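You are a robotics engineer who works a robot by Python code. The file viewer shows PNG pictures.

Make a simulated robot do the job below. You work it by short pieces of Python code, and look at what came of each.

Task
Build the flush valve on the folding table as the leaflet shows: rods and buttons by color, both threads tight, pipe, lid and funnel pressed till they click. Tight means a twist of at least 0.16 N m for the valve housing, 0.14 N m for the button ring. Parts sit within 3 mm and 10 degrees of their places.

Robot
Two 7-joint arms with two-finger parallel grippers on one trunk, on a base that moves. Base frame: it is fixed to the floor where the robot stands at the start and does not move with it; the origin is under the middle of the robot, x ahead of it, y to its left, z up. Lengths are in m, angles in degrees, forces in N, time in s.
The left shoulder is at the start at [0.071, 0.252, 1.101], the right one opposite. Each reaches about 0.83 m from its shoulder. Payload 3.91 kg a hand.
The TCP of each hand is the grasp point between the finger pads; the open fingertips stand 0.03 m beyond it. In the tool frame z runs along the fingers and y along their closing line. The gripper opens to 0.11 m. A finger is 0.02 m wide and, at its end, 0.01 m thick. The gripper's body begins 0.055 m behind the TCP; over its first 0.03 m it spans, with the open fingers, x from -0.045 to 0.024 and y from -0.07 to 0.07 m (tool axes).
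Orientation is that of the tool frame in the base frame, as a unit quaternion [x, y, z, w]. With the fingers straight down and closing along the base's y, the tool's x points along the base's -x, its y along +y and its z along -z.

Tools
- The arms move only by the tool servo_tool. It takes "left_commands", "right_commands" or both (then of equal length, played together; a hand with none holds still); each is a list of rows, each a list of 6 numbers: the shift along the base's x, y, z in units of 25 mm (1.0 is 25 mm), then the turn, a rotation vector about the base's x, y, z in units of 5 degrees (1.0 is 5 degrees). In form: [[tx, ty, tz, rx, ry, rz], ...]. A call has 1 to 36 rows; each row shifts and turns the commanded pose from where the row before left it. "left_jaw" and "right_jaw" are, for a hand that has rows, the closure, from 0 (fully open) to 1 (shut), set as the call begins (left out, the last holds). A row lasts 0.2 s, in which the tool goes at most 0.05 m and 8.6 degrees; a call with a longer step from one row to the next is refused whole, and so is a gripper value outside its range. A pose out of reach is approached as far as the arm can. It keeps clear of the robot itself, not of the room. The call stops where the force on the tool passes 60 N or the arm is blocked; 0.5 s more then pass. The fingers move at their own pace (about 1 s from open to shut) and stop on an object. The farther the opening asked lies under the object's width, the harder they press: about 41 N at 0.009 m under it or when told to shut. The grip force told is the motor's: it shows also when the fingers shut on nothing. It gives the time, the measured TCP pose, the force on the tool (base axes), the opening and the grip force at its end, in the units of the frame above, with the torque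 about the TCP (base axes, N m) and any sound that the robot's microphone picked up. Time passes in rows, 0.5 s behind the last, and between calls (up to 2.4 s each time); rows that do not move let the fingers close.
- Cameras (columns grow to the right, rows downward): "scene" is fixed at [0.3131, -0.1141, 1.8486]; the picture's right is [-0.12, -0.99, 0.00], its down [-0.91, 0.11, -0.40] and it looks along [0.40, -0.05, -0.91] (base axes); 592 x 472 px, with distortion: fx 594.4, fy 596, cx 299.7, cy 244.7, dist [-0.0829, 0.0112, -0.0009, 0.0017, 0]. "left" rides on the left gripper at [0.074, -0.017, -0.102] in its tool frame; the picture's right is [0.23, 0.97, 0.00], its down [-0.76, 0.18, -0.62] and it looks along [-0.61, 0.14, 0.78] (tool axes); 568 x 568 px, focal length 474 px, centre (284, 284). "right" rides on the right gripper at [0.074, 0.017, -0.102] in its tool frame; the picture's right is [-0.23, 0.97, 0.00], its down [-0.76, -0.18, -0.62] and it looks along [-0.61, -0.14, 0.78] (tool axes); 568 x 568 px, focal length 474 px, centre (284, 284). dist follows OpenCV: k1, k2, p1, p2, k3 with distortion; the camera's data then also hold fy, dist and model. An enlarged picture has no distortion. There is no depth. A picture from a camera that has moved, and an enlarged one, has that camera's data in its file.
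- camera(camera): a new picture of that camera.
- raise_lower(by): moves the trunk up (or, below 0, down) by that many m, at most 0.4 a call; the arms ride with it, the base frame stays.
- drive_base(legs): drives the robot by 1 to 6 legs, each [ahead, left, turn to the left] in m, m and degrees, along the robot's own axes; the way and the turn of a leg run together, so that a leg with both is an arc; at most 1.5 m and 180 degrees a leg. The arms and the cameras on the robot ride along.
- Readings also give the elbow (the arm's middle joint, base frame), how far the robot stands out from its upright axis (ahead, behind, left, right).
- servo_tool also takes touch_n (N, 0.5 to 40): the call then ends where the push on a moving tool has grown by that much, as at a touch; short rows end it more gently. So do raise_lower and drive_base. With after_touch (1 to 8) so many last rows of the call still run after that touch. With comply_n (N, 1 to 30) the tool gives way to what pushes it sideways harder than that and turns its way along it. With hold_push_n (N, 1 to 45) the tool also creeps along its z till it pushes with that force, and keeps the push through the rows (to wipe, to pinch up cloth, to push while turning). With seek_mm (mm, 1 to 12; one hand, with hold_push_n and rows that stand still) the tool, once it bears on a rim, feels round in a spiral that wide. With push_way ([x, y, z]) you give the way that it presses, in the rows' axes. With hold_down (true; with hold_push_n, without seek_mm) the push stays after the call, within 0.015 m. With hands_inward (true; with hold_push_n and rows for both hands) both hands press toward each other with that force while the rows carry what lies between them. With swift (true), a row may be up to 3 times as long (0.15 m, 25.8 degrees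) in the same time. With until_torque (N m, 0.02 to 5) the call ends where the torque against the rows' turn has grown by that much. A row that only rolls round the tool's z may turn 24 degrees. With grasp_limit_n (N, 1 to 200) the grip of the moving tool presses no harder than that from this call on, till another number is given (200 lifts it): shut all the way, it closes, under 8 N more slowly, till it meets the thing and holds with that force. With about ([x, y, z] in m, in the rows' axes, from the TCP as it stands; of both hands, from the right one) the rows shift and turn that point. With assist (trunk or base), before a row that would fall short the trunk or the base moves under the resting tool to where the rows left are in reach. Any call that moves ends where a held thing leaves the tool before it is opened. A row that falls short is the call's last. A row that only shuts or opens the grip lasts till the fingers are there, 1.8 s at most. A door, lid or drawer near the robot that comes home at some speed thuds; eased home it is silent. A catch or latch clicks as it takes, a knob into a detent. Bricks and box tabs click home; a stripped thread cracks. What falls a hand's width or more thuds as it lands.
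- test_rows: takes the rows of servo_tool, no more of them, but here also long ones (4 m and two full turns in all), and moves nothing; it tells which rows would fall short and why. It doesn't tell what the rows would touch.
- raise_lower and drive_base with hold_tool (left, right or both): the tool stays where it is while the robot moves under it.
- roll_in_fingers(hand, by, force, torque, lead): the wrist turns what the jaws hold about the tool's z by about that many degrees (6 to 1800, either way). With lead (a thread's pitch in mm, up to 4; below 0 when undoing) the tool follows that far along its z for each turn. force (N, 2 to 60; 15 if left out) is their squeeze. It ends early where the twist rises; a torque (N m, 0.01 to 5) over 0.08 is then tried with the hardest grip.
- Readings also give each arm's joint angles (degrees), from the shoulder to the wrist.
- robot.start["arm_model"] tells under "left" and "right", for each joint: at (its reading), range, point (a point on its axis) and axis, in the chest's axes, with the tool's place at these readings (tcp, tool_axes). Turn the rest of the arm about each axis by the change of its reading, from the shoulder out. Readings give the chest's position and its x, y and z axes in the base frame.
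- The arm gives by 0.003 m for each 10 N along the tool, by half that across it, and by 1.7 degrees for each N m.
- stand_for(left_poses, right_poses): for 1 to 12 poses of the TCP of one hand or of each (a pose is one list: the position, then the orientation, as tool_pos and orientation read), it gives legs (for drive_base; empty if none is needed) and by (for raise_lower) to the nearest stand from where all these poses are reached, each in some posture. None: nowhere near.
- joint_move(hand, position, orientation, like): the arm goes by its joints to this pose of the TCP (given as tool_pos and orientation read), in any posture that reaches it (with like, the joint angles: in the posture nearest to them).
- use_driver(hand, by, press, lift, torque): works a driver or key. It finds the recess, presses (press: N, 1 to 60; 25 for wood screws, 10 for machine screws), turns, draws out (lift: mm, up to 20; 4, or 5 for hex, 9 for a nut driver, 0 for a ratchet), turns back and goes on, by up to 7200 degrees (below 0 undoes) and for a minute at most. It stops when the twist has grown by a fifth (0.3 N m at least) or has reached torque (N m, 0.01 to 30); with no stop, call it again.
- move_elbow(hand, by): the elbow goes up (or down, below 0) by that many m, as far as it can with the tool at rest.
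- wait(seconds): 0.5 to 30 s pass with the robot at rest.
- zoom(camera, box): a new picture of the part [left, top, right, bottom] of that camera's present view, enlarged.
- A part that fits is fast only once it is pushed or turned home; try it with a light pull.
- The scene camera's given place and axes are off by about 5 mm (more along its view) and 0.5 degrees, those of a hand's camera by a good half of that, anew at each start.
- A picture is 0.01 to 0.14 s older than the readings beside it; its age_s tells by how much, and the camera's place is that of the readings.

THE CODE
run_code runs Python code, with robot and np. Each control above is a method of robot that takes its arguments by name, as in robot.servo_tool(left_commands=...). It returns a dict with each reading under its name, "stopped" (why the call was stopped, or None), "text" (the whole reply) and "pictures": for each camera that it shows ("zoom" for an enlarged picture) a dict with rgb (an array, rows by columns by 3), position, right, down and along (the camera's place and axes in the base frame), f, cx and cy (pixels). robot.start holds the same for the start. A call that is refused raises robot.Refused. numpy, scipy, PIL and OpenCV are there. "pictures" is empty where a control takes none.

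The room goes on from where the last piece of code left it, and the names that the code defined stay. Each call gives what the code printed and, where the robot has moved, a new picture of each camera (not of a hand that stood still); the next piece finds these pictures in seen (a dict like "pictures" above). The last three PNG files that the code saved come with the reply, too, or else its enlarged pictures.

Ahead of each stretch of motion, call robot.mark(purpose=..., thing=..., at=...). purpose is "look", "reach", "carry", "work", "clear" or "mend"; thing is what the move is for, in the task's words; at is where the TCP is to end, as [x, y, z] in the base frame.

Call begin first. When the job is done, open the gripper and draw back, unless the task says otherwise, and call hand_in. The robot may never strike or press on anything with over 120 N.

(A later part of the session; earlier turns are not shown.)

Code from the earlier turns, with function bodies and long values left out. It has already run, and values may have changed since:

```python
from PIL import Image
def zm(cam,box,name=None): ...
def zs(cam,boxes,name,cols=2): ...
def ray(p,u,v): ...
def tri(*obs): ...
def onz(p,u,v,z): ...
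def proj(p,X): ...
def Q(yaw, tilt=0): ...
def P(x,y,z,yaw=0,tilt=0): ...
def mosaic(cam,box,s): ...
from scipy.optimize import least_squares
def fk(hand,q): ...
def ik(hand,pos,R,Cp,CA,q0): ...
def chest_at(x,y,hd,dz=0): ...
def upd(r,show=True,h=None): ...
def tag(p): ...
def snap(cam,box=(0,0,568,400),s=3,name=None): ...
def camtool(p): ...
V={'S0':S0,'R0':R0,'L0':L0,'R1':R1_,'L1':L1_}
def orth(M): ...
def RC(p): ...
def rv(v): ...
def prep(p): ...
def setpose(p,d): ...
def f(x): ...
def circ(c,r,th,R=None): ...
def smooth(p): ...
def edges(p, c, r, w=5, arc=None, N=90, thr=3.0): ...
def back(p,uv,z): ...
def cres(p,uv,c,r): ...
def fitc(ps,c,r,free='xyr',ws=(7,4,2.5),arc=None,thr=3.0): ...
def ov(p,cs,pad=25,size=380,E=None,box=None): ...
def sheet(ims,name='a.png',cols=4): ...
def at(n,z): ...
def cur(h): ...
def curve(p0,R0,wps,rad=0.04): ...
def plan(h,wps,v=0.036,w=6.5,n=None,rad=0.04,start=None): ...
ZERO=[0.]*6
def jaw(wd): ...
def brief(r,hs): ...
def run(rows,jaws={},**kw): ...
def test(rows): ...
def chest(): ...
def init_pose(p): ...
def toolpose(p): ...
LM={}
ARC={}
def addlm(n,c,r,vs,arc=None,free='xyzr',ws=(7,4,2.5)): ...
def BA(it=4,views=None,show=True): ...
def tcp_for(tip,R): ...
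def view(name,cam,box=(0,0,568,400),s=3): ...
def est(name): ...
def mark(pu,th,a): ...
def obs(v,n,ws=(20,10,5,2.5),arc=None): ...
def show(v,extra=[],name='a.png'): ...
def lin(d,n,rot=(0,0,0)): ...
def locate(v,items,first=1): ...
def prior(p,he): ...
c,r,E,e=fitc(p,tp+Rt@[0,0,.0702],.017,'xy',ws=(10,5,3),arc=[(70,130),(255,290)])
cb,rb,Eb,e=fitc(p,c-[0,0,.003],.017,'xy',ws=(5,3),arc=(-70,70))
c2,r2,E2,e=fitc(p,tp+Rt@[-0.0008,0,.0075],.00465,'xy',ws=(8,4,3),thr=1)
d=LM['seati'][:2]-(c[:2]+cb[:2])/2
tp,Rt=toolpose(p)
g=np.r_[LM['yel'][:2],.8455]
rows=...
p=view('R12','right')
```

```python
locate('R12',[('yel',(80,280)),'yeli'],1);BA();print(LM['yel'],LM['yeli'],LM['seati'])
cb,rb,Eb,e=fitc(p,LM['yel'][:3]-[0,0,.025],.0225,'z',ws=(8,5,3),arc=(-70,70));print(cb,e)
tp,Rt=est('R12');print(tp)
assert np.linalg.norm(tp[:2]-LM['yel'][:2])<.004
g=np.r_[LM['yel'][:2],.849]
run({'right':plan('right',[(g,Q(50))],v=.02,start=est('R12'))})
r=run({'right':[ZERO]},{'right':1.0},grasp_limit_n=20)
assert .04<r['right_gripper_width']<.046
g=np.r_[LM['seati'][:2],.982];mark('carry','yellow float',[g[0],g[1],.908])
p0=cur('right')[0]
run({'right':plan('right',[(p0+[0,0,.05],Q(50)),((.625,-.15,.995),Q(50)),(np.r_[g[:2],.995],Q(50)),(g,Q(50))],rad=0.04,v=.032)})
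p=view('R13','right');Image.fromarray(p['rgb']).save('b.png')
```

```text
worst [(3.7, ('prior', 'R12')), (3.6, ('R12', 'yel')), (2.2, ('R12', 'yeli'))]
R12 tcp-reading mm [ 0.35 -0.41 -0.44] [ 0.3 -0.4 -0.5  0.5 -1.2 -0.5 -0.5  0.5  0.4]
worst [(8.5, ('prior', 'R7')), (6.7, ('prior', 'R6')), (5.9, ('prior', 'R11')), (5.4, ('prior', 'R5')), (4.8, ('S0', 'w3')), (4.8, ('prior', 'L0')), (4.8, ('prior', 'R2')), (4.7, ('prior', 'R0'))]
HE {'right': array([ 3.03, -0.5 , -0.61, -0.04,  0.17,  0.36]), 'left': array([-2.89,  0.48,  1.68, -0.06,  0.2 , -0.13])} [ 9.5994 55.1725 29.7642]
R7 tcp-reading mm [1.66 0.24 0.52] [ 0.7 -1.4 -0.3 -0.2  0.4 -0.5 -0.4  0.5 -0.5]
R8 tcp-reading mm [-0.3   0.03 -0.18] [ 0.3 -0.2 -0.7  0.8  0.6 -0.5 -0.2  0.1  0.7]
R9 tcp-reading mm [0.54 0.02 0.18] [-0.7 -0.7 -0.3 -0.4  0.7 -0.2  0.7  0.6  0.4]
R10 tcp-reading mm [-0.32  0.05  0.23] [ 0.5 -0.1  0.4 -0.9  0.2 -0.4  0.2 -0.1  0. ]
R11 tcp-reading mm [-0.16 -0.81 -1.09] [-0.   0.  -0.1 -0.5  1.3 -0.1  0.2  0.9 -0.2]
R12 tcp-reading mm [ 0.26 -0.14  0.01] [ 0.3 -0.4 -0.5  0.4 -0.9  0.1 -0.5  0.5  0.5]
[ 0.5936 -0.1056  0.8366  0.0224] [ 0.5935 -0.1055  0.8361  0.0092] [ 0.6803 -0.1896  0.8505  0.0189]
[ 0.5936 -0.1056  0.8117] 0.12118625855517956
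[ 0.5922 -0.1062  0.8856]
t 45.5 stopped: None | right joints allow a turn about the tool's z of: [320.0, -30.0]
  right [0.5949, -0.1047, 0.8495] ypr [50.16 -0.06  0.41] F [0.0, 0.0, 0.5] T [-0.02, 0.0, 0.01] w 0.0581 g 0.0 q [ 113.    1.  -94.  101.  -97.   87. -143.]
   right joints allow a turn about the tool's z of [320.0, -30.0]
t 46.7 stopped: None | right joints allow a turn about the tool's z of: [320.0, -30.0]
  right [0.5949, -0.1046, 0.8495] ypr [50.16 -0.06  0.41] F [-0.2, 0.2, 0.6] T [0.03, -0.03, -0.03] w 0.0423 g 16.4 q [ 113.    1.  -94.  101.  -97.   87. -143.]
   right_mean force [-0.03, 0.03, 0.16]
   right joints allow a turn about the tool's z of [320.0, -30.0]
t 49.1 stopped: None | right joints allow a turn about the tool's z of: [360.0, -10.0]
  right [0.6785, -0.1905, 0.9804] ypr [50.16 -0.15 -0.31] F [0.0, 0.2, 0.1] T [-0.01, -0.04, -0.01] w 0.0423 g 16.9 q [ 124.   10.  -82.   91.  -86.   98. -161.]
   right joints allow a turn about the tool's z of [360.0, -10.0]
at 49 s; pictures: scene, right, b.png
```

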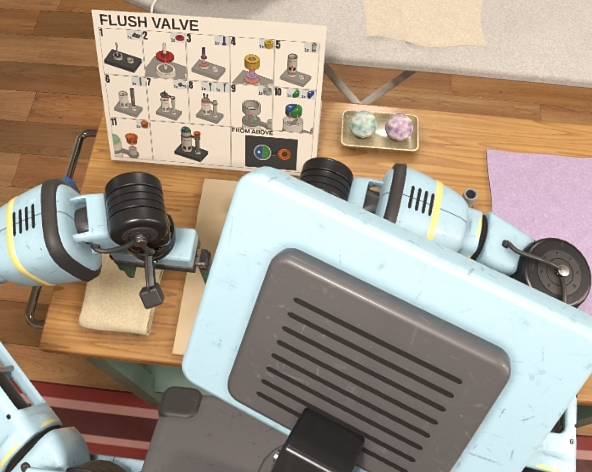

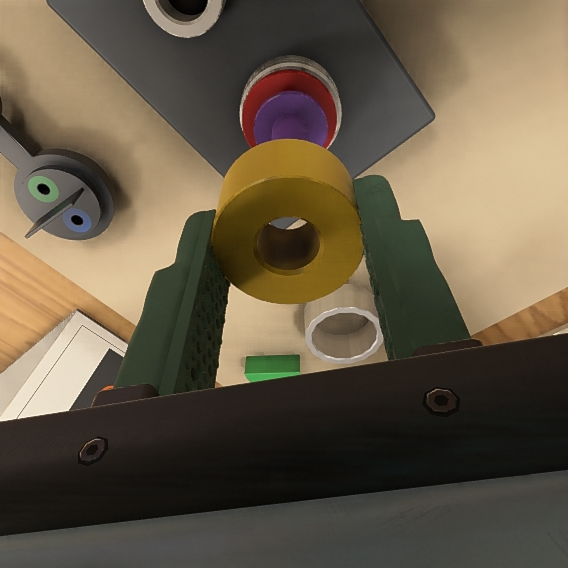

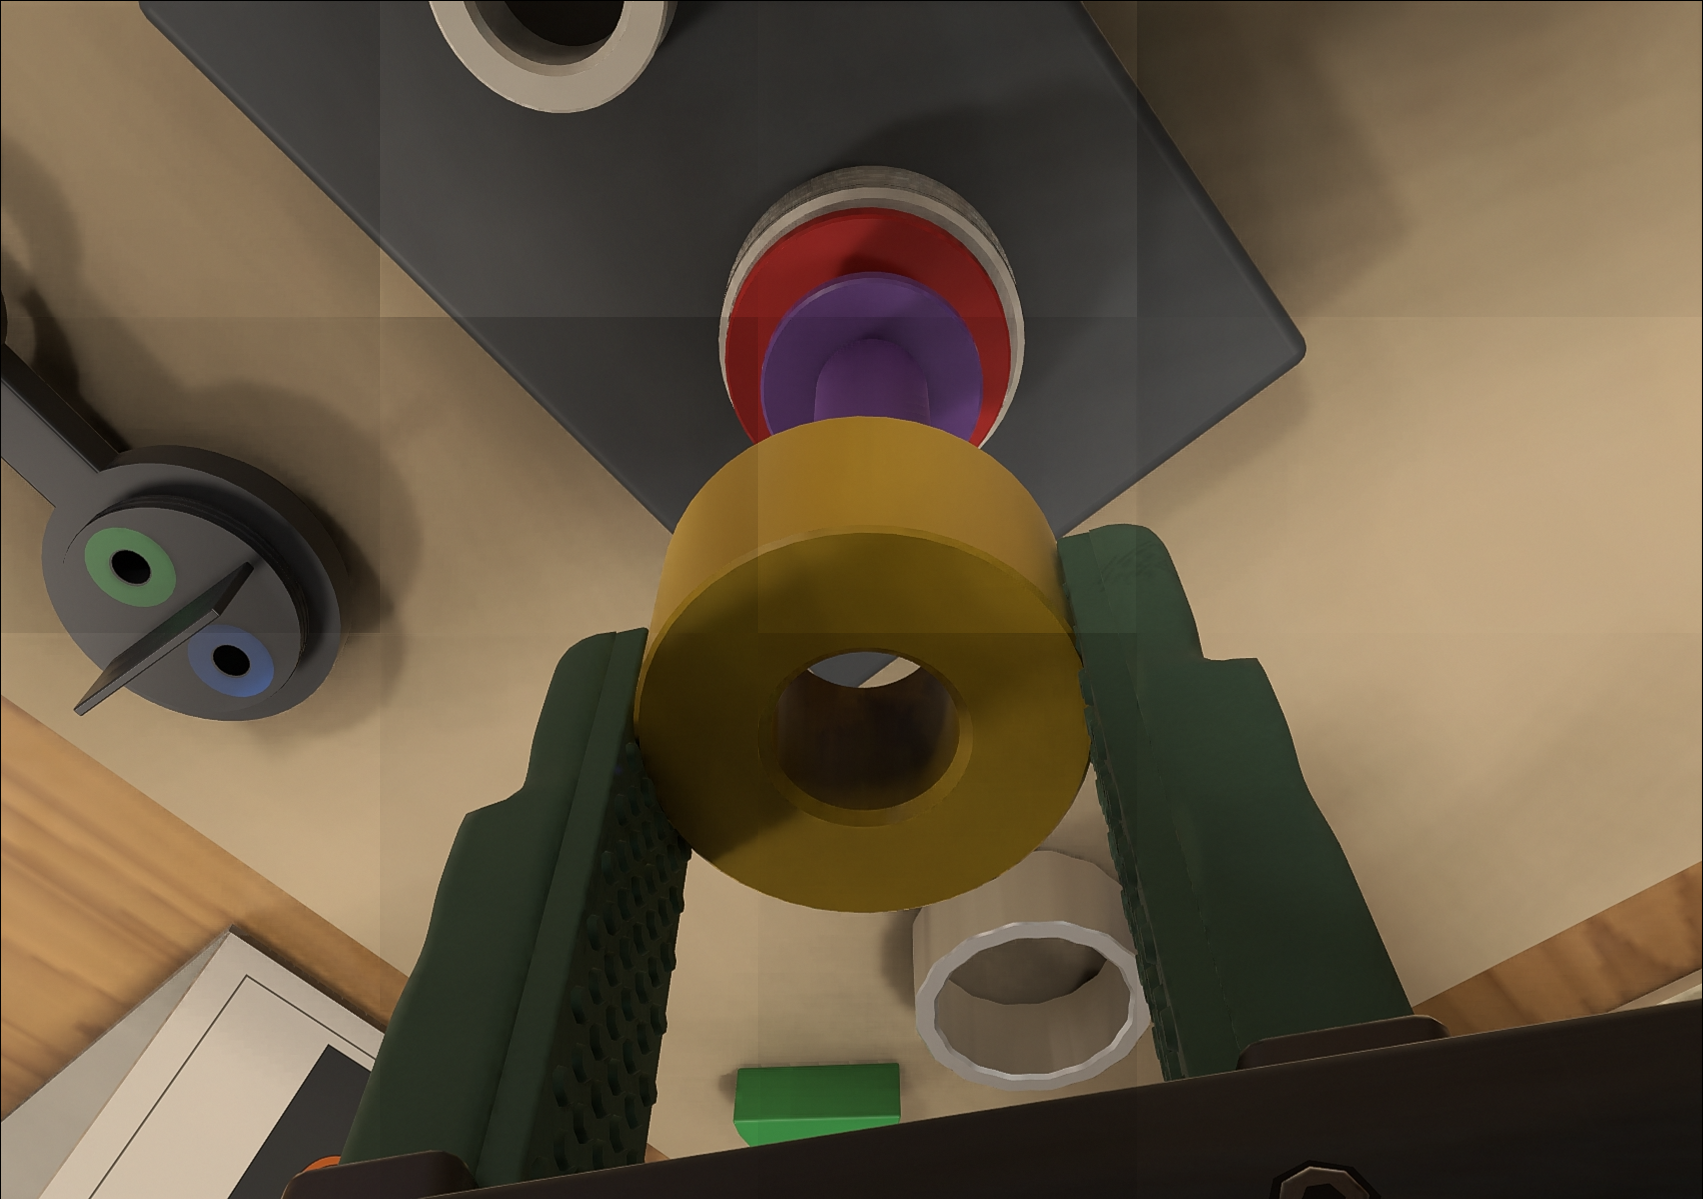

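```python
locate('R13',[('sock',(100,260)),'lg','lb','reds',('seat',[(80,125),(235,280)]),'ring'],1);BA()
def fitm(p,c0,circs,free='xyz',ws=(10,5,3),thr=2):
    # coaxial circles [(dz,r,arc)], common centre
    x=np.array(c0)*1000.;idx=['xyz'.index(k) for k in free]
    for w in ws:
        E=[edges(p,x/1000+[0,0,dz],r,w,arc,thr=thr) for dz,r,arc in circs]
        def f(y):
            z=x.copy();z[idx]=y;return np.concatenate([cres(p,e,z/1000+[0,0,dz],r) for e,(dz,r,arc) in zip(E,circs)])
        s=least_squares(f,x[idx],loss='cauchy',f_scale=.04*w);x[idx]=s.x
    c=x/1000;tp,Rt=toolpose(p);print('fit',(c*1000).round(2),'in tool',(Rt.T@(c-tp)*1000).round(2),'res',np.median(np.abs(s.fun)).round(3))
    return c,ov(p,[(c+[0,0,dz],r) for dz,r,arc in circs],E=np.concatenate(E))
tp,Rt=toolpose(p)
cy,i1=fitm(p,tp+Rt@[.001,0,.0129],[(0,.0225,(120,240)),(-.0007,.00925,None),(-.025,.0225,(-60,60)),(-.0243,.00925,(140,220))])
cp,i2=fitm(p,np.r_[LM['seati'][:2],.8685],[(0,.017,[(70,110),(250,290)]),(-.003,.017,(-50,50))],'xy',ws=(6,3))
show('R13',[i1,i2]);print(LM['seati'],LM['sock'])
```

```text
worst [(7.5, ('R13', 'ring')), (2.8, ('prior', 'R13')), (1.1, ('R13', 'reds')), (0.5, ('R13', 'lg')), (0.5, ('R13', 'lb')), (0.4, ('R13', 'sock')), (0.3, ('R13', 'seat'))]
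R13 tcp-reading mm [ 0.95 -0.34  0.25] [-0.2 -0.6  0.6  0.3  0.  -0.2 -0.2 -0.4 -0.2]
worst [(8.2, ('prior', 'R7')), (6.6, ('prior', 'R6')), (6.2, ('prior', 'R11')), (5.4, ('prior', 'R5')), (4.9, ('S0', 'w3')), (4.8, ('prior', 'L0')), (4.8, ('prior', 'R2')), (4.7, ('prior', 'R0'))]
HE {'right': array([ 3.04, -0.46, -0.61, -0.01,  0.17,  0.36]), 'left': array([-2.91,  0.52,  1.63, -0.05,  0.21, -0.13])} [ 9.6004 55.1778 29.7628]
R8 tcp-reading mm [-0.36  0.04 -0.19] [ 0.3 -0.2 -0.7  0.7  0.6 -0.5 -0.2  0.1  0.7]
R9 tcp-reading mm [0.5  0.01 0.21] [-0.7 -0.7 -0.3 -0.4  0.7 -0.1  0.7  0.6  0.4]
R10 tcp-reading mm [-0.35  0.06  0.18] [ 0.5 -0.1  0.4 -0.9  0.2 -0.4  0.2 -0.1  0. ]
R11 tcp-reading mm [-0.21 -0.83 -1.14] [-0.   0.  -0.1 -0.6  1.3 -0.1  0.2  1.  -0.2]
R12 tcp-reading mm [ 0.19 -0.14 -0.  ] [ 0.3 -0.4 -0.5  0.3 -0.9  0.  -0.5  0.5  0.5]
R13 tcp-reading mm [ 0.85 -0.32  0.31] [-0.1 -0.3  0.4  0.2  0.  -0.1 -0.1 -0.1 -0.3]
fit [ 678.68 -192.2   967.56] in tool [ 1.46 -0.29 13.16] res 0.048
fit [ 680.05 -189.76  868.5 ] in tool [ -1.51   0.81 112.21] res 0.037
[ 0.6802 -0.1896  0.8505  0.0189] [ 0.6652 -0.258   0.8529  0.017 ]
at 49 s; pictures: a.png
```

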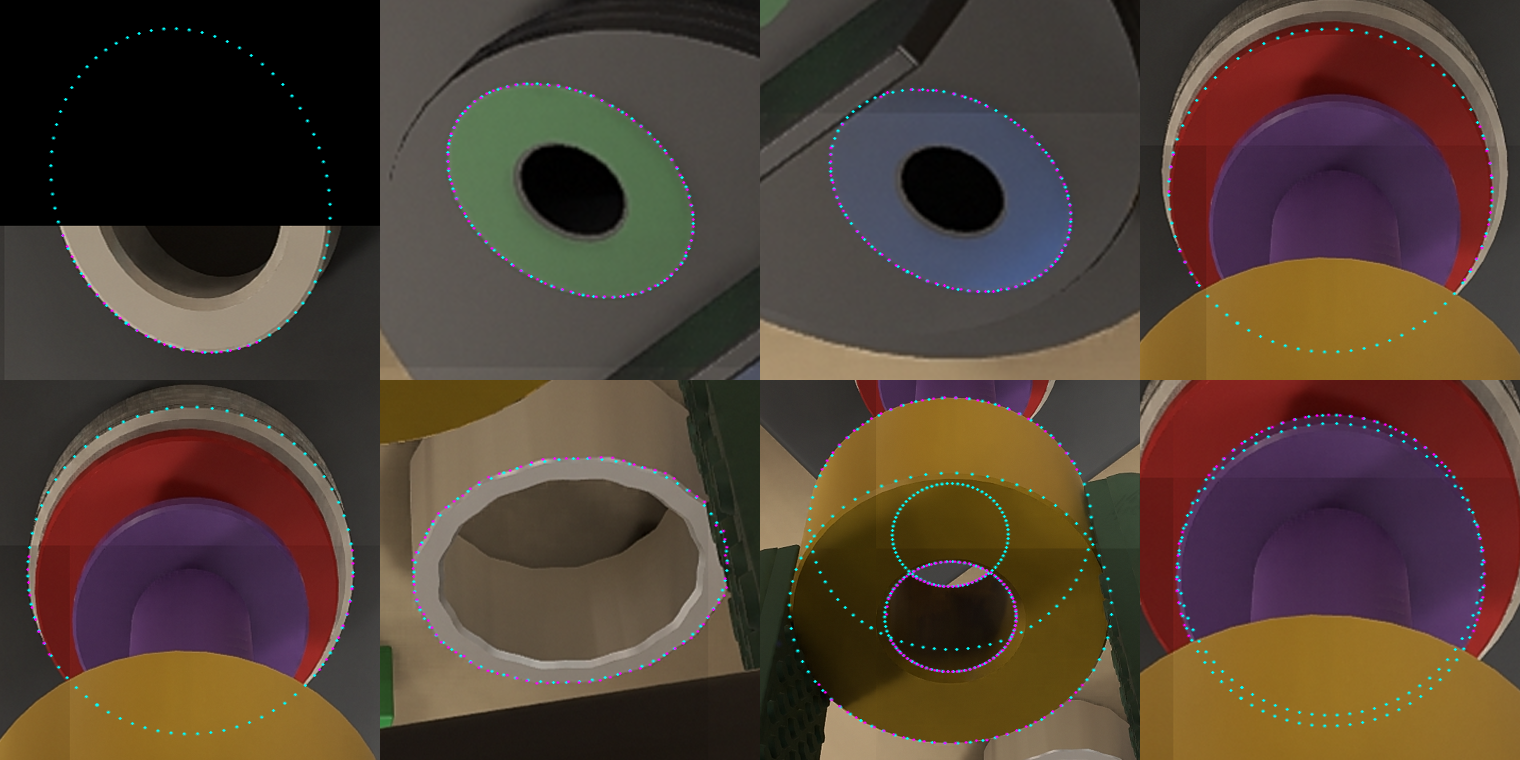

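```python
d=cp[:2]-cy[:2]
rows=lin([d[0],d[1],-.004],1)+lin([0,0,-.0125],5)+lin([0,0,-.05],10)+lin([0,0,-.0065],3)+[ZERO]*2
r=run({'right':rows},touch_n=10,comply_n=2)
```

```text
t 53.5 stopped: None | right joints allow a turn about the tool's z of: [330.0, -10.0]
  right [0.6797, -0.1867, 0.9086] ypr [50.16 -0.15 -0.31] F [-0.2, 0.0, 0.3] T [-0.01, 0.02, 0.01] w 0.0423 g 16.9 q [ 118.   10.  -87.   92.  -92.   93. -161.]
   right_mean force [-0.05, -0.45, 0.83]
   right joints allow a turn about the tool's z of [330.0, -10.0]
at 54 s; pictures: scene, right
```

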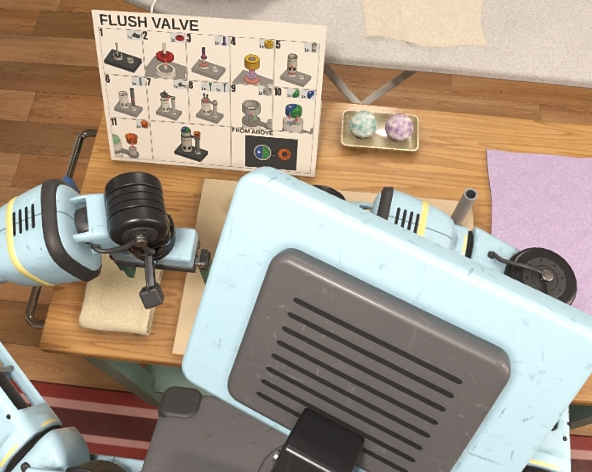

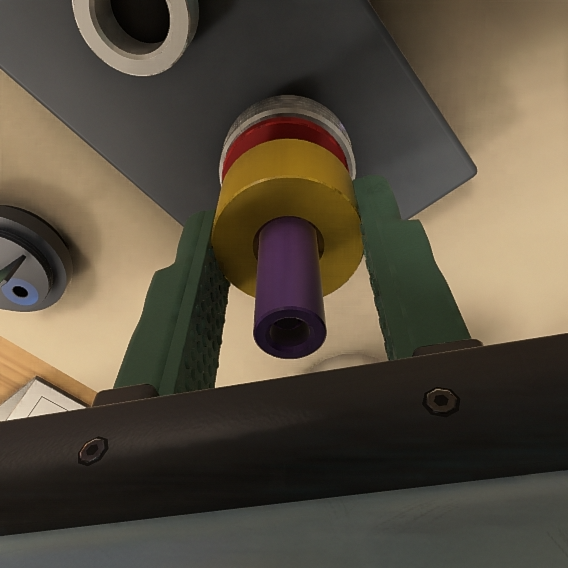

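```python
p=view('R14','right');locate('R14',[('sock',(100,260)),'lb',('seat',[(70,100),(260,290)])],1)
tp,Rt=toolpose(p);print(tp+Rt@[.00146,-.0003,.01316])
mark('clear','yellow float',[.68,-.19,.99])
run({'right':[ZERO]},{'right':jaw(.078)})
g=np.r_[LM['houb'][:2],.912];mark('reach','valve housing',g)
rows=plan('right',[(np.r_[tp[:2],1.0],Q(48)),(np.r_[g[:2],.99],Q(40)),(np.r_[g[:2],.972],Q(40))],rad=0.03,start=est('R14'))
run({'right':rows})
p=view('R15','right');Image.fromarray(p['rgb']).save('b.png')
```

```text
worst [(10.8, ('prior', 'R14')), (0.4, ('R14', 'seat')), (0.3, ('R14', 'lb')), (0.1, ('R14', 'sock'))]
R14 tcp-reading mm [ 1.07 -1.21 -0.27] [ 0.4 -0.1  0.4 -0.7 -2.1 -0.9 -0.6  0.4 -0.4]
[ 0.6801 -0.1893  0.8952]
t 54.3 stopped: None | right joints allow a turn about the tool's z of: [330.0, -10.0]
  right [0.6797, -0.1867, 0.9086] ypr [50.16 -0.15 -0.31] F [0.3, -0.1, 0.6] T [0.0, -0.01, 0.01] w 0.0781 g 0.0 q [ 118.   10.  -87.   92.  -92.   93. -161.]
   right_mean force [0.16, -0.25, 0.22]
   right joints allow a turn about the tool's z of [330.0, -10.0]
t 56.8 stopped: None | right joints allow a turn about the tool's z of: [320.0, -20.0]
  right [0.5855, -0.3371, 0.9696] ypr [39.99  0.19  0.18] F [-0.6, 0.2, -0.5] T [0.03, -0.05, 0.0] w 0.0781 g 0.0 q [ 121.   41.  -79.  121.  -83.   99. -152.]
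   right joints allow a turn about the tool's z of [320.0, -20.0]
at 57 s; pictures: scene, right, b.png
```

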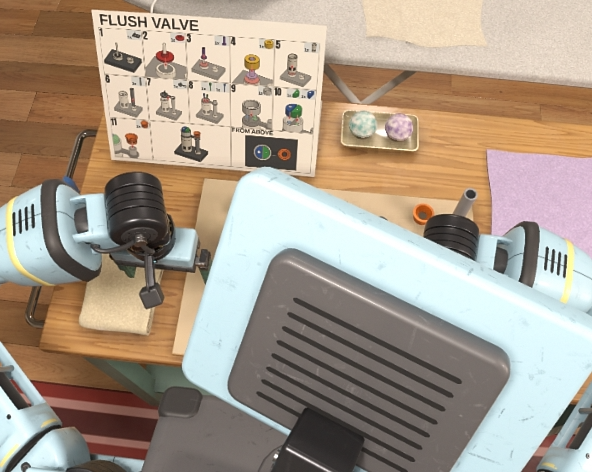

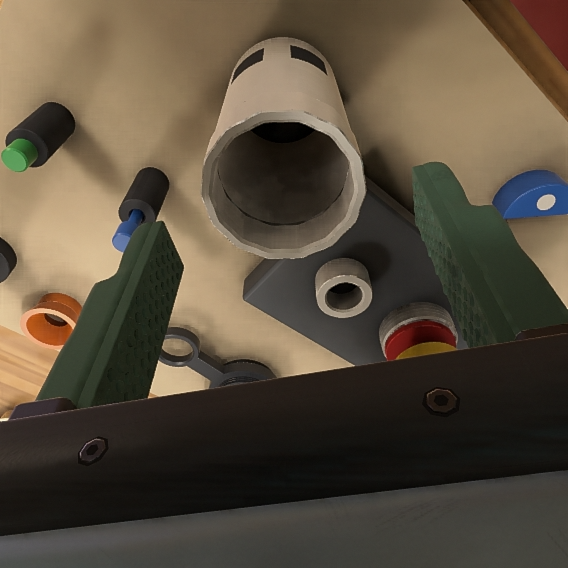

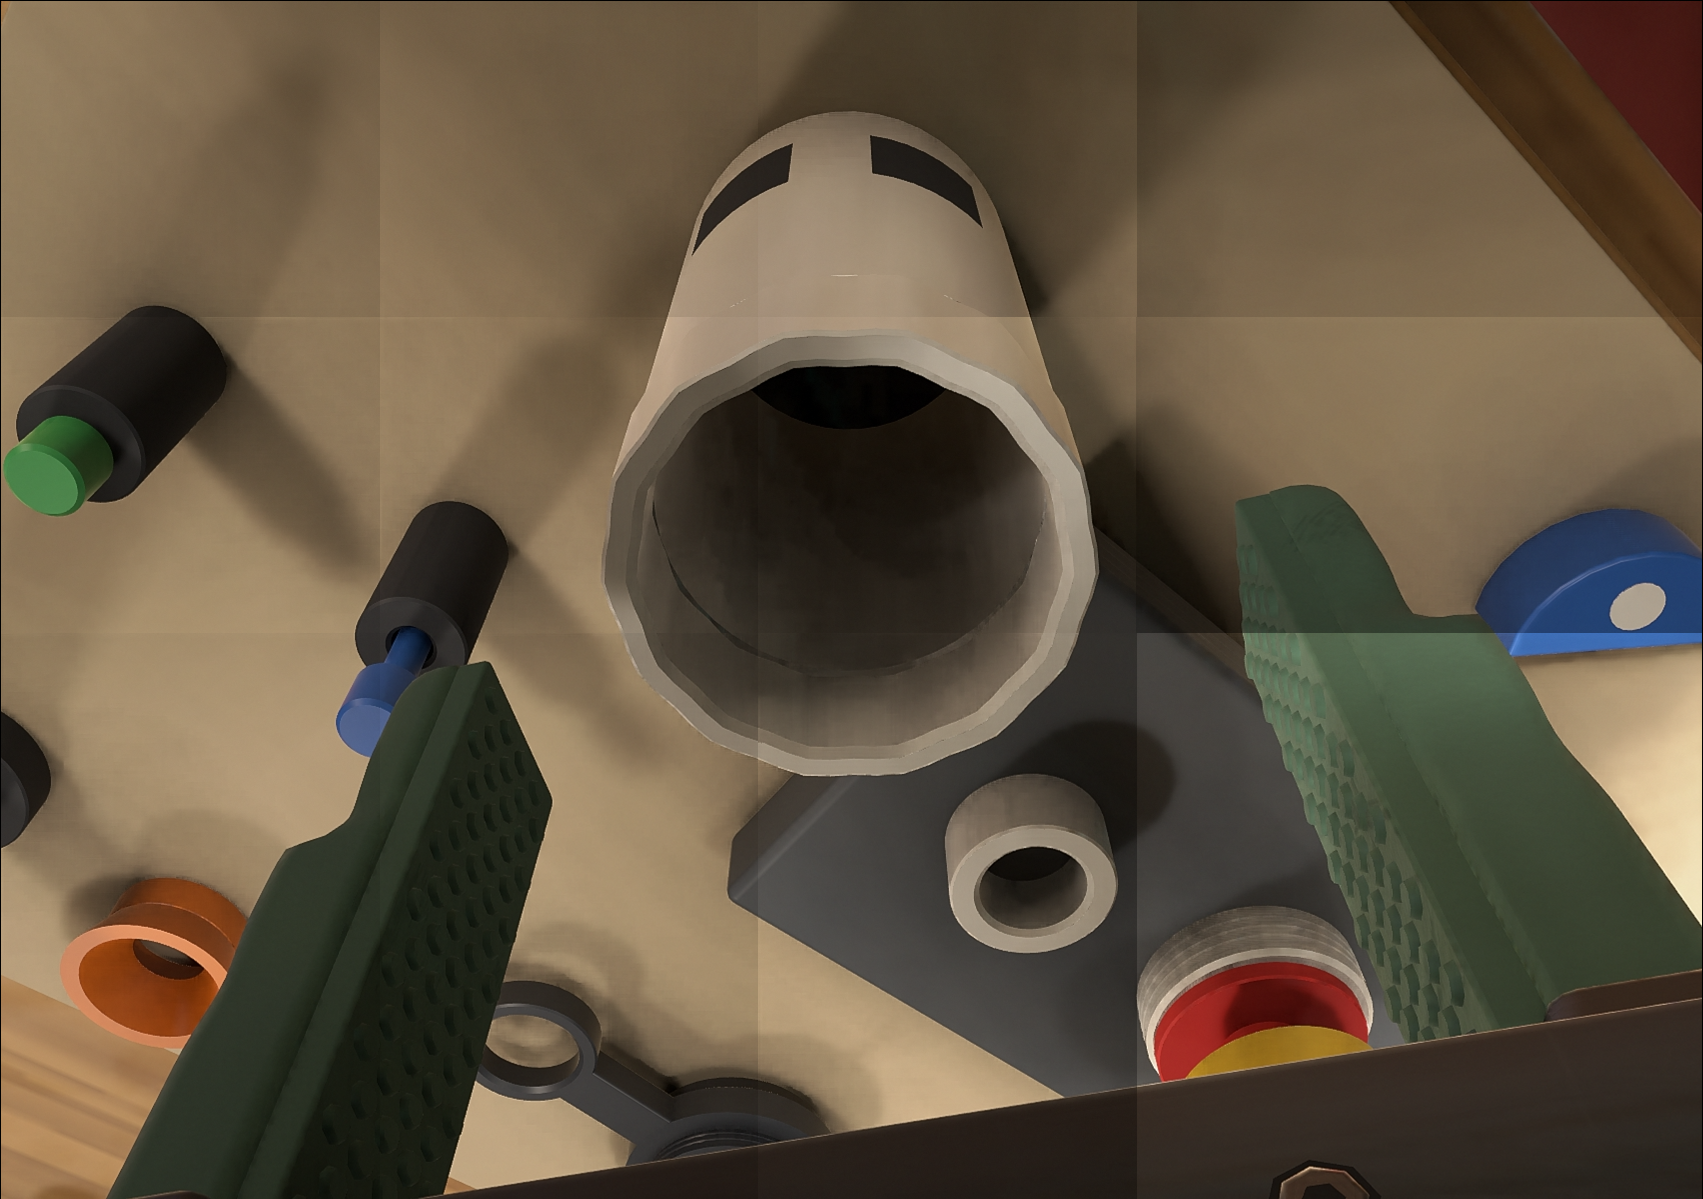

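```python
locate('R15',['bdot',('sock',(80,280)),'grod','fun','lr','houb'],1);BA()
c,r,E,e=fitc(p,np.r_[LM['houb'][:2],.919],.0293,'xyr',ws=(10,6,5),arc=(80,280));print(c,r,e)
vs=np.array([(1097,570),(1082,468),(1015,385),(910,333),(787,337),(680,390),(613,478),(603,578),(630,665),(707,738),(803,773),(905,773),(1000,735),(1067,660)],float)
for z in(.917,.919,.921):
    W=back(p,vs,z);print(z,W.mean(0))
W=back(p,vs,.919);d=W-W.mean(0);an=np.degrees(np.arctan2(d[:,1],d[:,0]));print(an.round(1),np.linalg.norm(d,axis=1).round(4),LM['houb'])
ci,ri,Ei,e=fitc(p,np.r_[LM['houb'][:2],.812],.026,'r',ws=(10,6,3),arc=(140,220));print(ri,e)
# base plate top and thread foot
c3,r3,E3,e=fitc(p,np.r_[LM['seati'][:2],.836],.025,'z',ws=(10,6,3),arc=(-50,50));print(c3,e)
c4,r4,E4,e=fitc(p,np.r_[LM['sock'][:2],.836],.017,'z',ws=(10,6,3),arc=(-50,50));print(c4,e)
show('R15',[ov(p,[(c,r),(ci,ri)],E=E[0]),ov(p,[(c3,r3),(c4,r4)])])
```

```text
worst [(11.1, ('prior', 'R15')), (2.1, ('R15', 'lr')), (1.6, ('R15', 'sock')), (1.3, ('R15', 'bdot')), (1.2, ('R15', 'grod')), (0.7, ('R15', 'fun')), (0.3, ('R15', 'houb'))]
R15 tcp-reading mm [ 0.07 -0.41  1.51] [ 0.2 -0.5  0.7 -2.1  0.1 -0.3 -1.2 -0.7 -0. ]
worst [(9.9, ('prior', 'R15')), (8.4, ('prior', 'R14')), (8.3, ('prior', 'R7')), (6.7, ('prior', 'R6')), (6.2, ('prior', 'R11')), (5.3, ('prior', 'R5')), (5.1, ('prior', 'R2')), (4.9, ('S0', 'w3'))]
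HE {'right': array([ 3.15, -0.48, -0.8 , -0.02,  0.19,  0.34]), 'left': array([-2.84,  0.44,  1.51, -0.06,  0.22, -0.14])} [ 9.6143 55.244  29.8033]
R10 tcp-reading mm [-0.38  0.07  0.16] [ 0.5 -0.2  0.4 -0.9  0.2 -0.5  0.2 -0.2  0. ]
R11 tcp-reading mm [-0.23 -0.8  -1.14] [ 0.  -0.  -0.1 -0.6  1.3 -0.1  0.3  0.9 -0.2]
R12 tcp-reading mm [ 0.18  0.06 -0.01] [ 0.3 -0.4 -0.5  0.3 -0.6  0.  -0.5  0.5  0.5]
R13 tcp-reading mm [ 0.86 -0.04  0.36] [ 0.  -0.3  0.4  0.2  0.3 -0.1  0.  -0.1 -0.3]
R14 tcp-reading mm [ 1.05 -0.91 -0.21] [ 0.4 -0.1  0.4 -0.8 -1.7 -0.8 -0.6  0.4 -0.4]
R15 tcp-reading mm [ 0.18 -0.2   1.54] [ 0.4 -0.3  0.7 -2.   0.3 -0.2 -0.9 -0.5 -0.1]
[ 0.5881 -0.3381  0.919 ] 0.029381456509960494 0.19436942961393622
0.917 [ 0.5887 -0.3378  0.917 ]
0.919 [ 0.5877 -0.3383  0.919 ]
0.921 [ 0.5868 -0.3388  0.921 ]
[ 117.8  143.6  168.5 -166.  -140.  -113.8  -87.9  -62.7  -39.1  -11.8
   14.5   40.7   66.9   93.1] [0.0297 0.0298 0.0295 0.0296 0.0293 0.0294 0.0299 0.0298 0.0304 0.03
 0.0298 0.0301 0.0303 0.0297] [ 0.5873 -0.3386  0.811   0.029 ]
0.0254300451955891 4.45813874462575e-05
[ 0.6801 -0.1894  0.8357] 0.0007218145303706375
[ 0.6651 -0.2578  0.836 ] 0.0004761664230135132
at 57 s; pictures: a.png
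```

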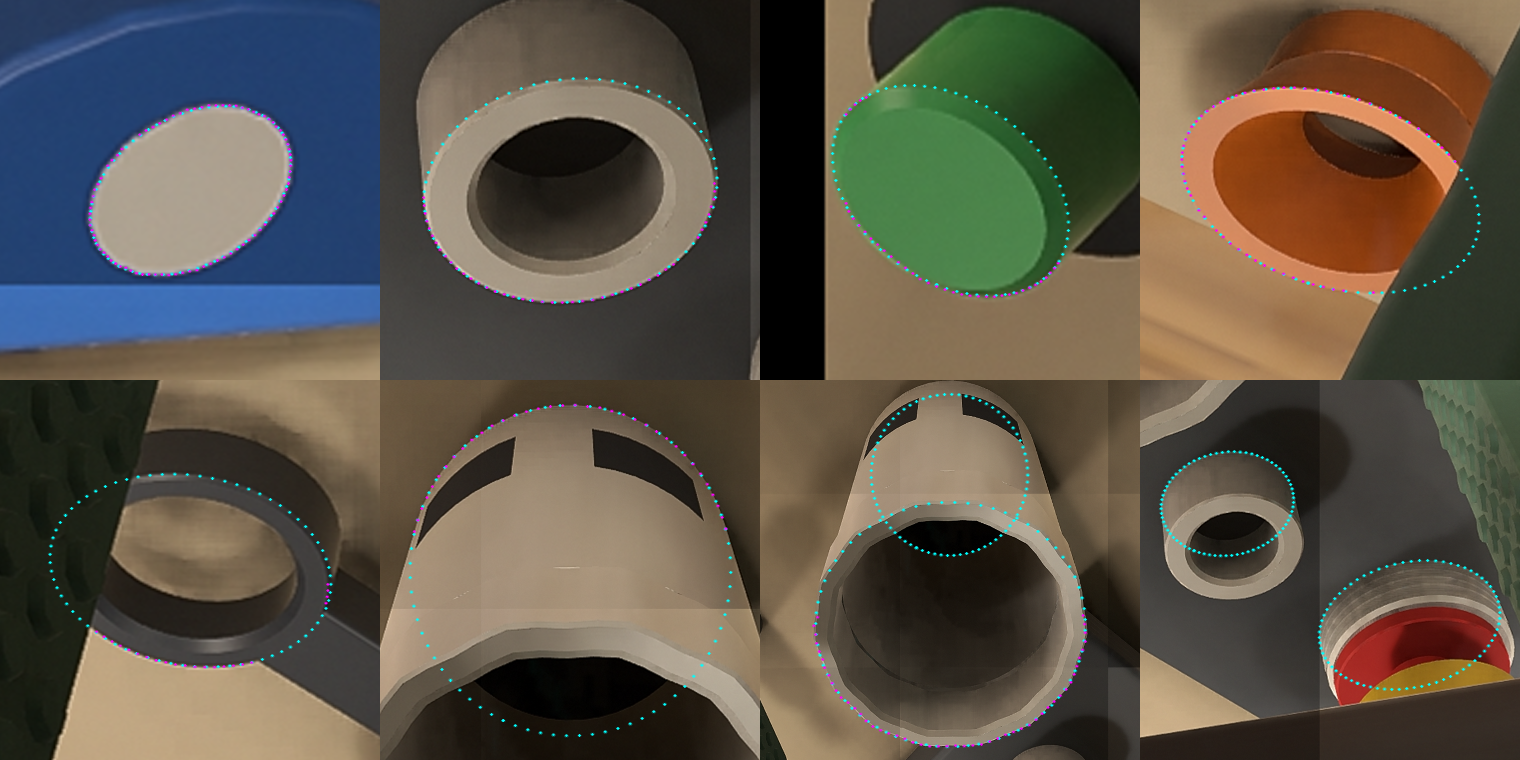

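```python
g=np.r_[LM['houb'][:2],.915]
run({'right':plan('right',[(g,Q(40.7))],v=.025,start=est('R15'))})
r=run({'right':[ZERO]},{'right':1.0},grasp_limit_n=32)
assert .054<r['right_gripper_width']<.061
p=view('R16','right');Image.fromarray(p['rgb']).save('c.png')
g=np.r_[LM['seati'][:2],1.014];mark('carry','valve housing',[g[0],g[1],.955])
p0=cur('right')[0]
run({'right':plan('right',[(np.r_[p0[:2]+[.003,.005],1.065],Q(43)),(np.r_[g[:2]+[.001,.001],1.07],Q(50)),(g+[.001,.001,0],Q(50))],rad=0.035)})
p=view('R17','right');Image.fromarray(p['rgb']).save('b.png')
```

```text
t 58.0 stopped: None | right joints allow a turn about the tool's z of: [320.0, -20.0]
  right [0.5883, -0.3383, 0.9138] ypr [40.49  0.12  0.32] F [0.2, 0.3, 0.3] T [0.0, -0.02, 0.03] w 0.0781 g 0.0 q [ 115.   41.  -83.  122.  -91.   95. -153.]
   right joints allow a turn about the tool's z of [320.0, -20.0]
t 59.2 stopped: None | right joints allow a turn about the tool's z of: [320.0, -20.0]
  right [0.588, -0.3388, 0.9141] ypr [40.49 -0.25 -0.03] F [-0.3, 0.0, -0.2] T [-0.03, -0.01, 0.04] w 0.0584 g 31.9 q [ 115.   41.  -83.  122.  -91.   96. -153.]
   right_mean force [-0.06, -0.01, 0.1]
   right joints allow a turn about the tool's z of [320.0, -20.0]
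t 62.0 stopped: None | right joints allow a turn about the tool's z of: [360.0, -10.0]
  right [0.6816, -0.1894, 1.0156] ypr [50.16  0.21 -0.1 ] F [1.1, 0.1, -0.7] T [0.02, 0.01, 0.0] w 0.0584 g 31.8 q [ 130.   10.  -83.   89.  -81.   98. -163.]
   right joints allow a turn about the tool's z of [360.0, -10.0]
at 62 s; pictures: scene, right, c.png, b.png
```

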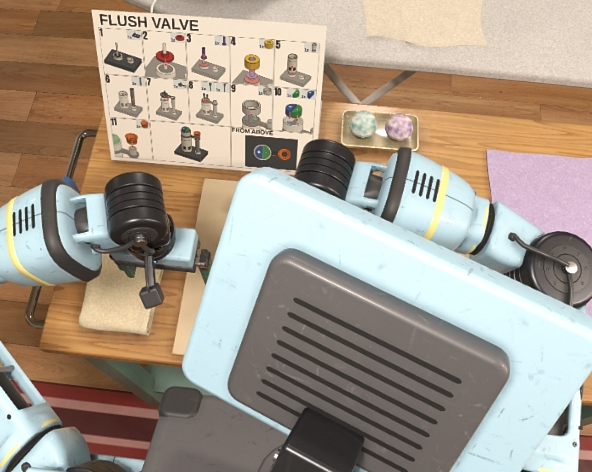

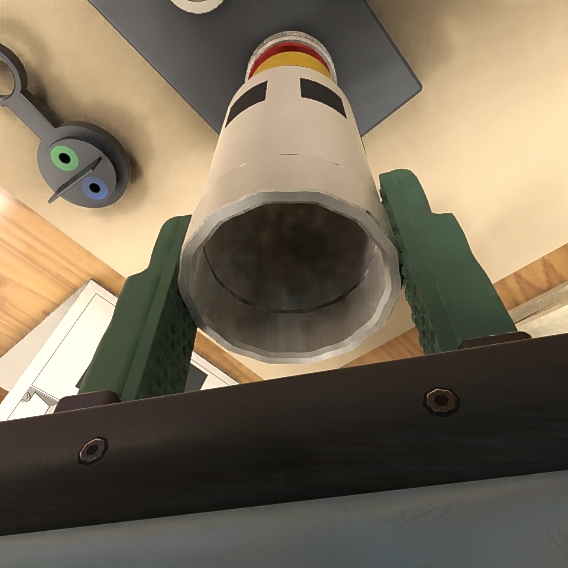

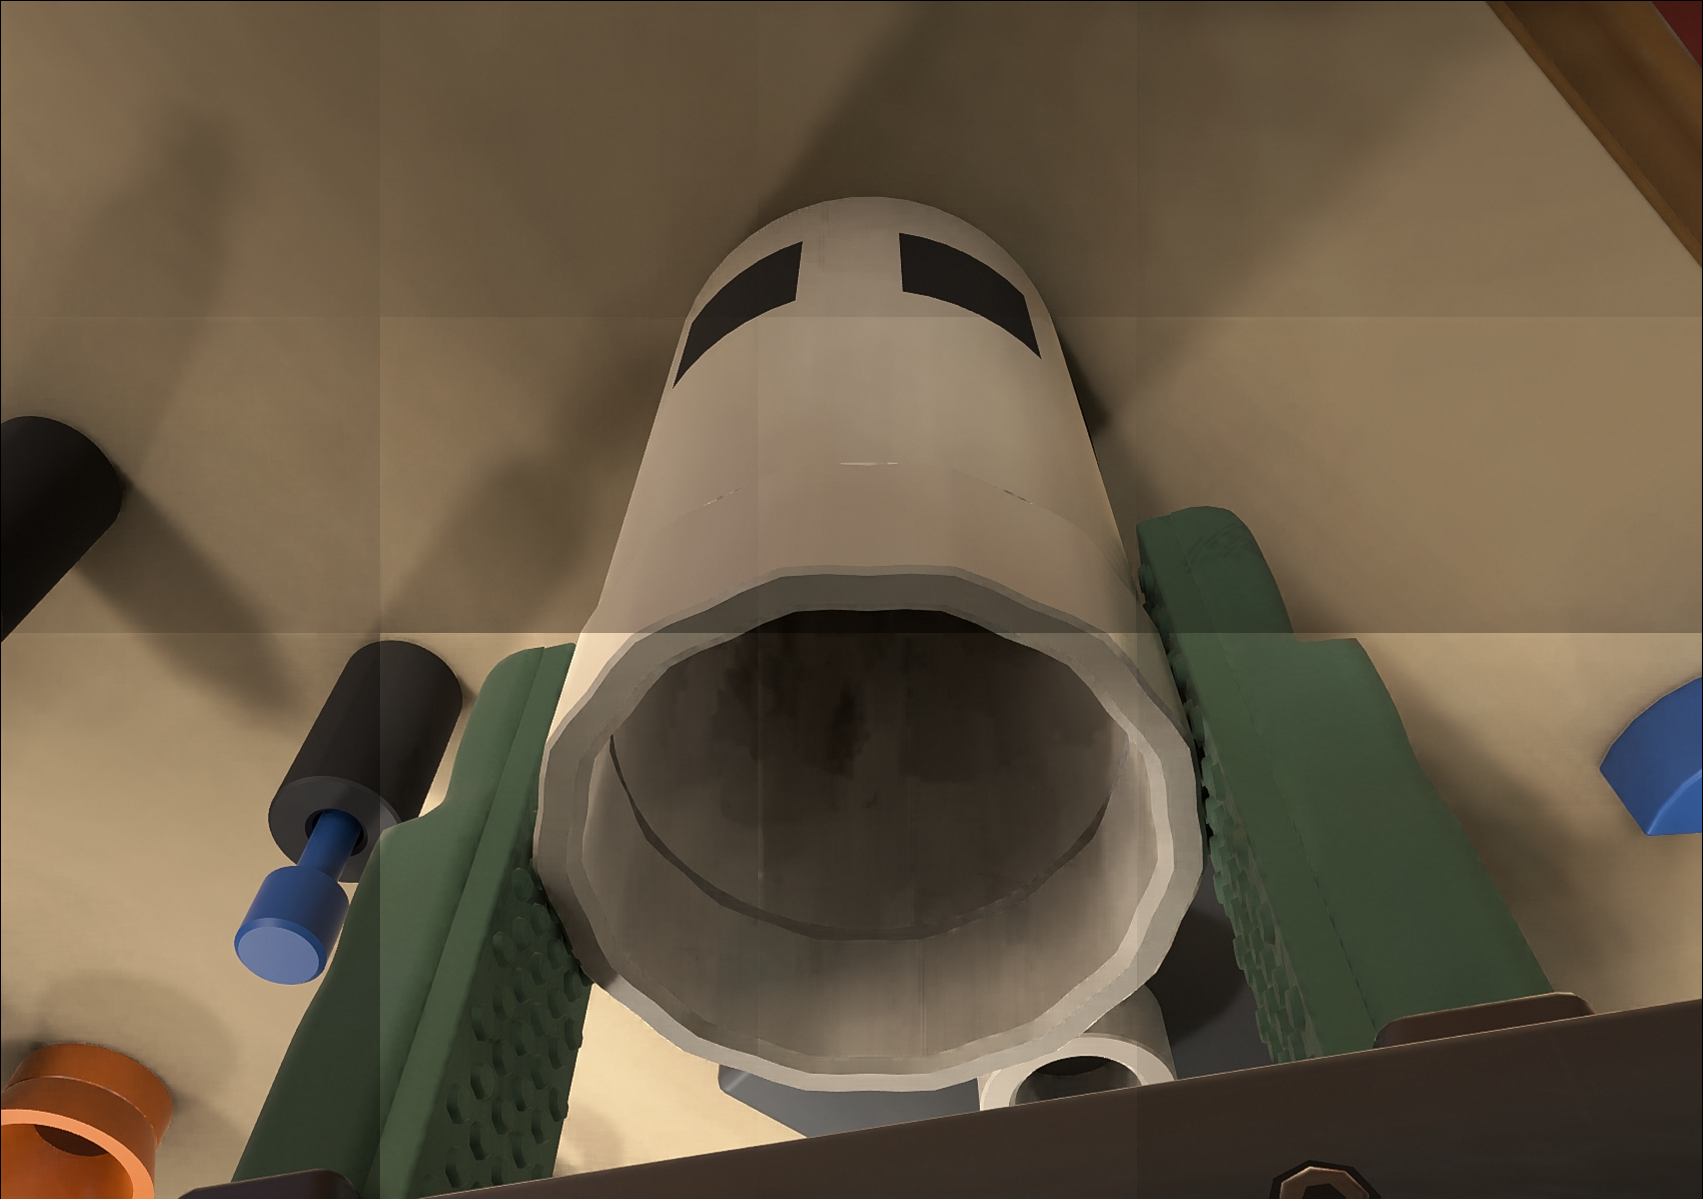

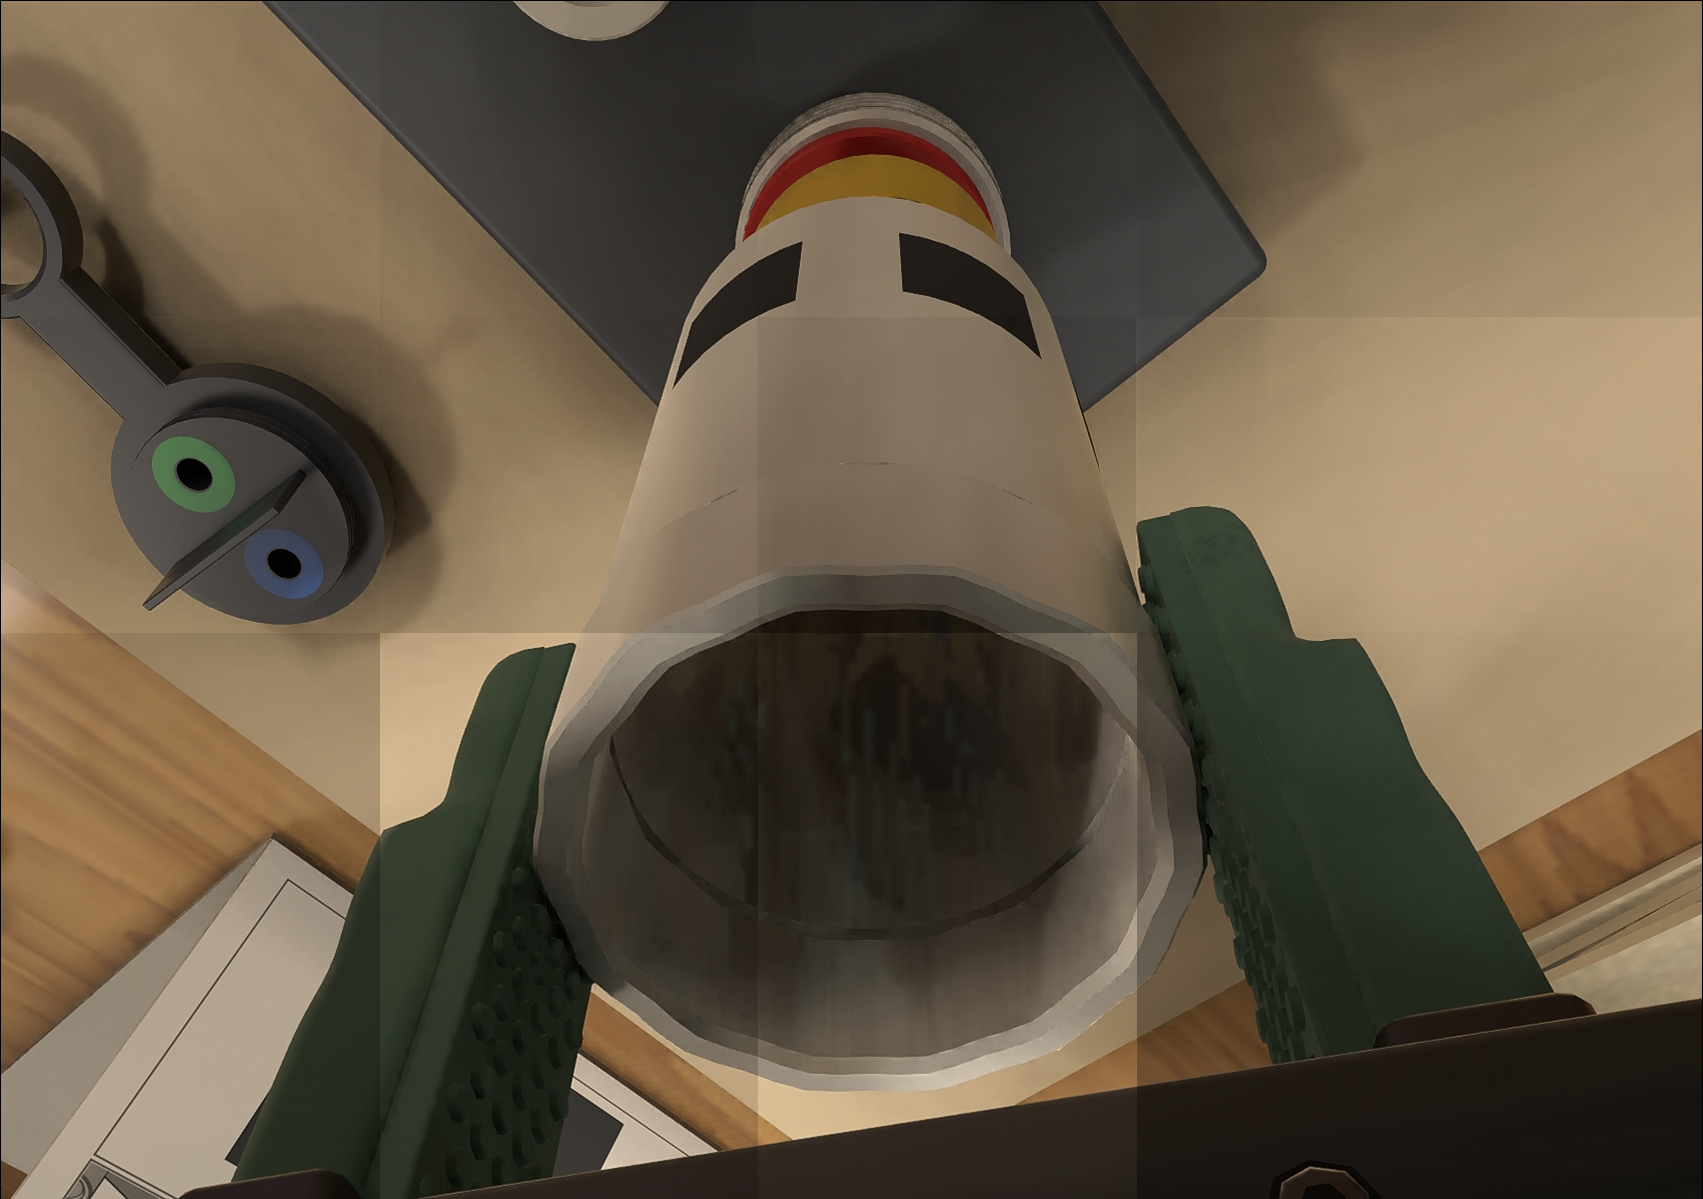

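```python
locate('R16',['brod',('fun',(-80,100))],1)
cb,i0=fitm(V['R16'],LM['houb'][:3],[(0,.029,(-75,75))],'xy')
tp,Rt=toolpose(V['R16']);hb=Rt.T@(cb-tp);print('axis in tool',Rt.T@[0,0,1])
LM['seatb']=np.r_[LM['seati'][:2],.8357,.025];ARC['seatb']=(-70,70)
for v in('R5','R10','R13','R15'): obs(v,'seatb',ws=(3,2))
locate('R17',[('sock',(120,240)),'lg','lb','seatb','lr'],1);BA(show=False)
p=V['R17'];tp,Rt=toolpose(p)
cb,i1=fitm(p,tp+Rt@hb,[(0,.029,(-75,75))],'xy',ws=(5,3));print(LM['seati'],LM['seatb'],tp,Rt[:,2])
show('R17',[i0,i1])
```

```text
worst [(7.4, ('prior', 'R16')), (0.7, ('R16', 'brod')), (0.7, ('R16', 'fun'))]
R16 tcp-reading mm [-0.35 -0.36  0.87] [ 0.2 -0.9  0.1 -0.9 -1.2 -1.5 -0.6 -0.5 -0.1]
fit [ 587.36 -338.95  811.01] in tool [ -0.24   0.48 103.96] res 0.023
axis in tool [ 0.0031 -0.0012 -1.    ]
worst [(9.3, ('prior', 'R17')), (0.3, ('R17', 'seatb')), (0.2, ('R17', 'lg')), (0.2, ('R17', 'lb')), (0.1, ('R17', 'sock'))]
R17 tcp-reading mm [ 1.19 -0.06  0.62] [-0.4 -0.  -1.  -0.4 -2.  -0.  -0.5 -0.6  0.7]
fit [ 682.82 -188.76  912.19] in tool [ -0.1    0.47 103.96] res 0.029
[ 0.68   -0.1893  0.8509  0.0189] [ 0.6799 -0.1893  0.8358  0.025 ] [ 0.6828 -0.1893  1.0161] [ 0.0035  0.0012 -1.    ]
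at 62 s; pictures: a.png
```

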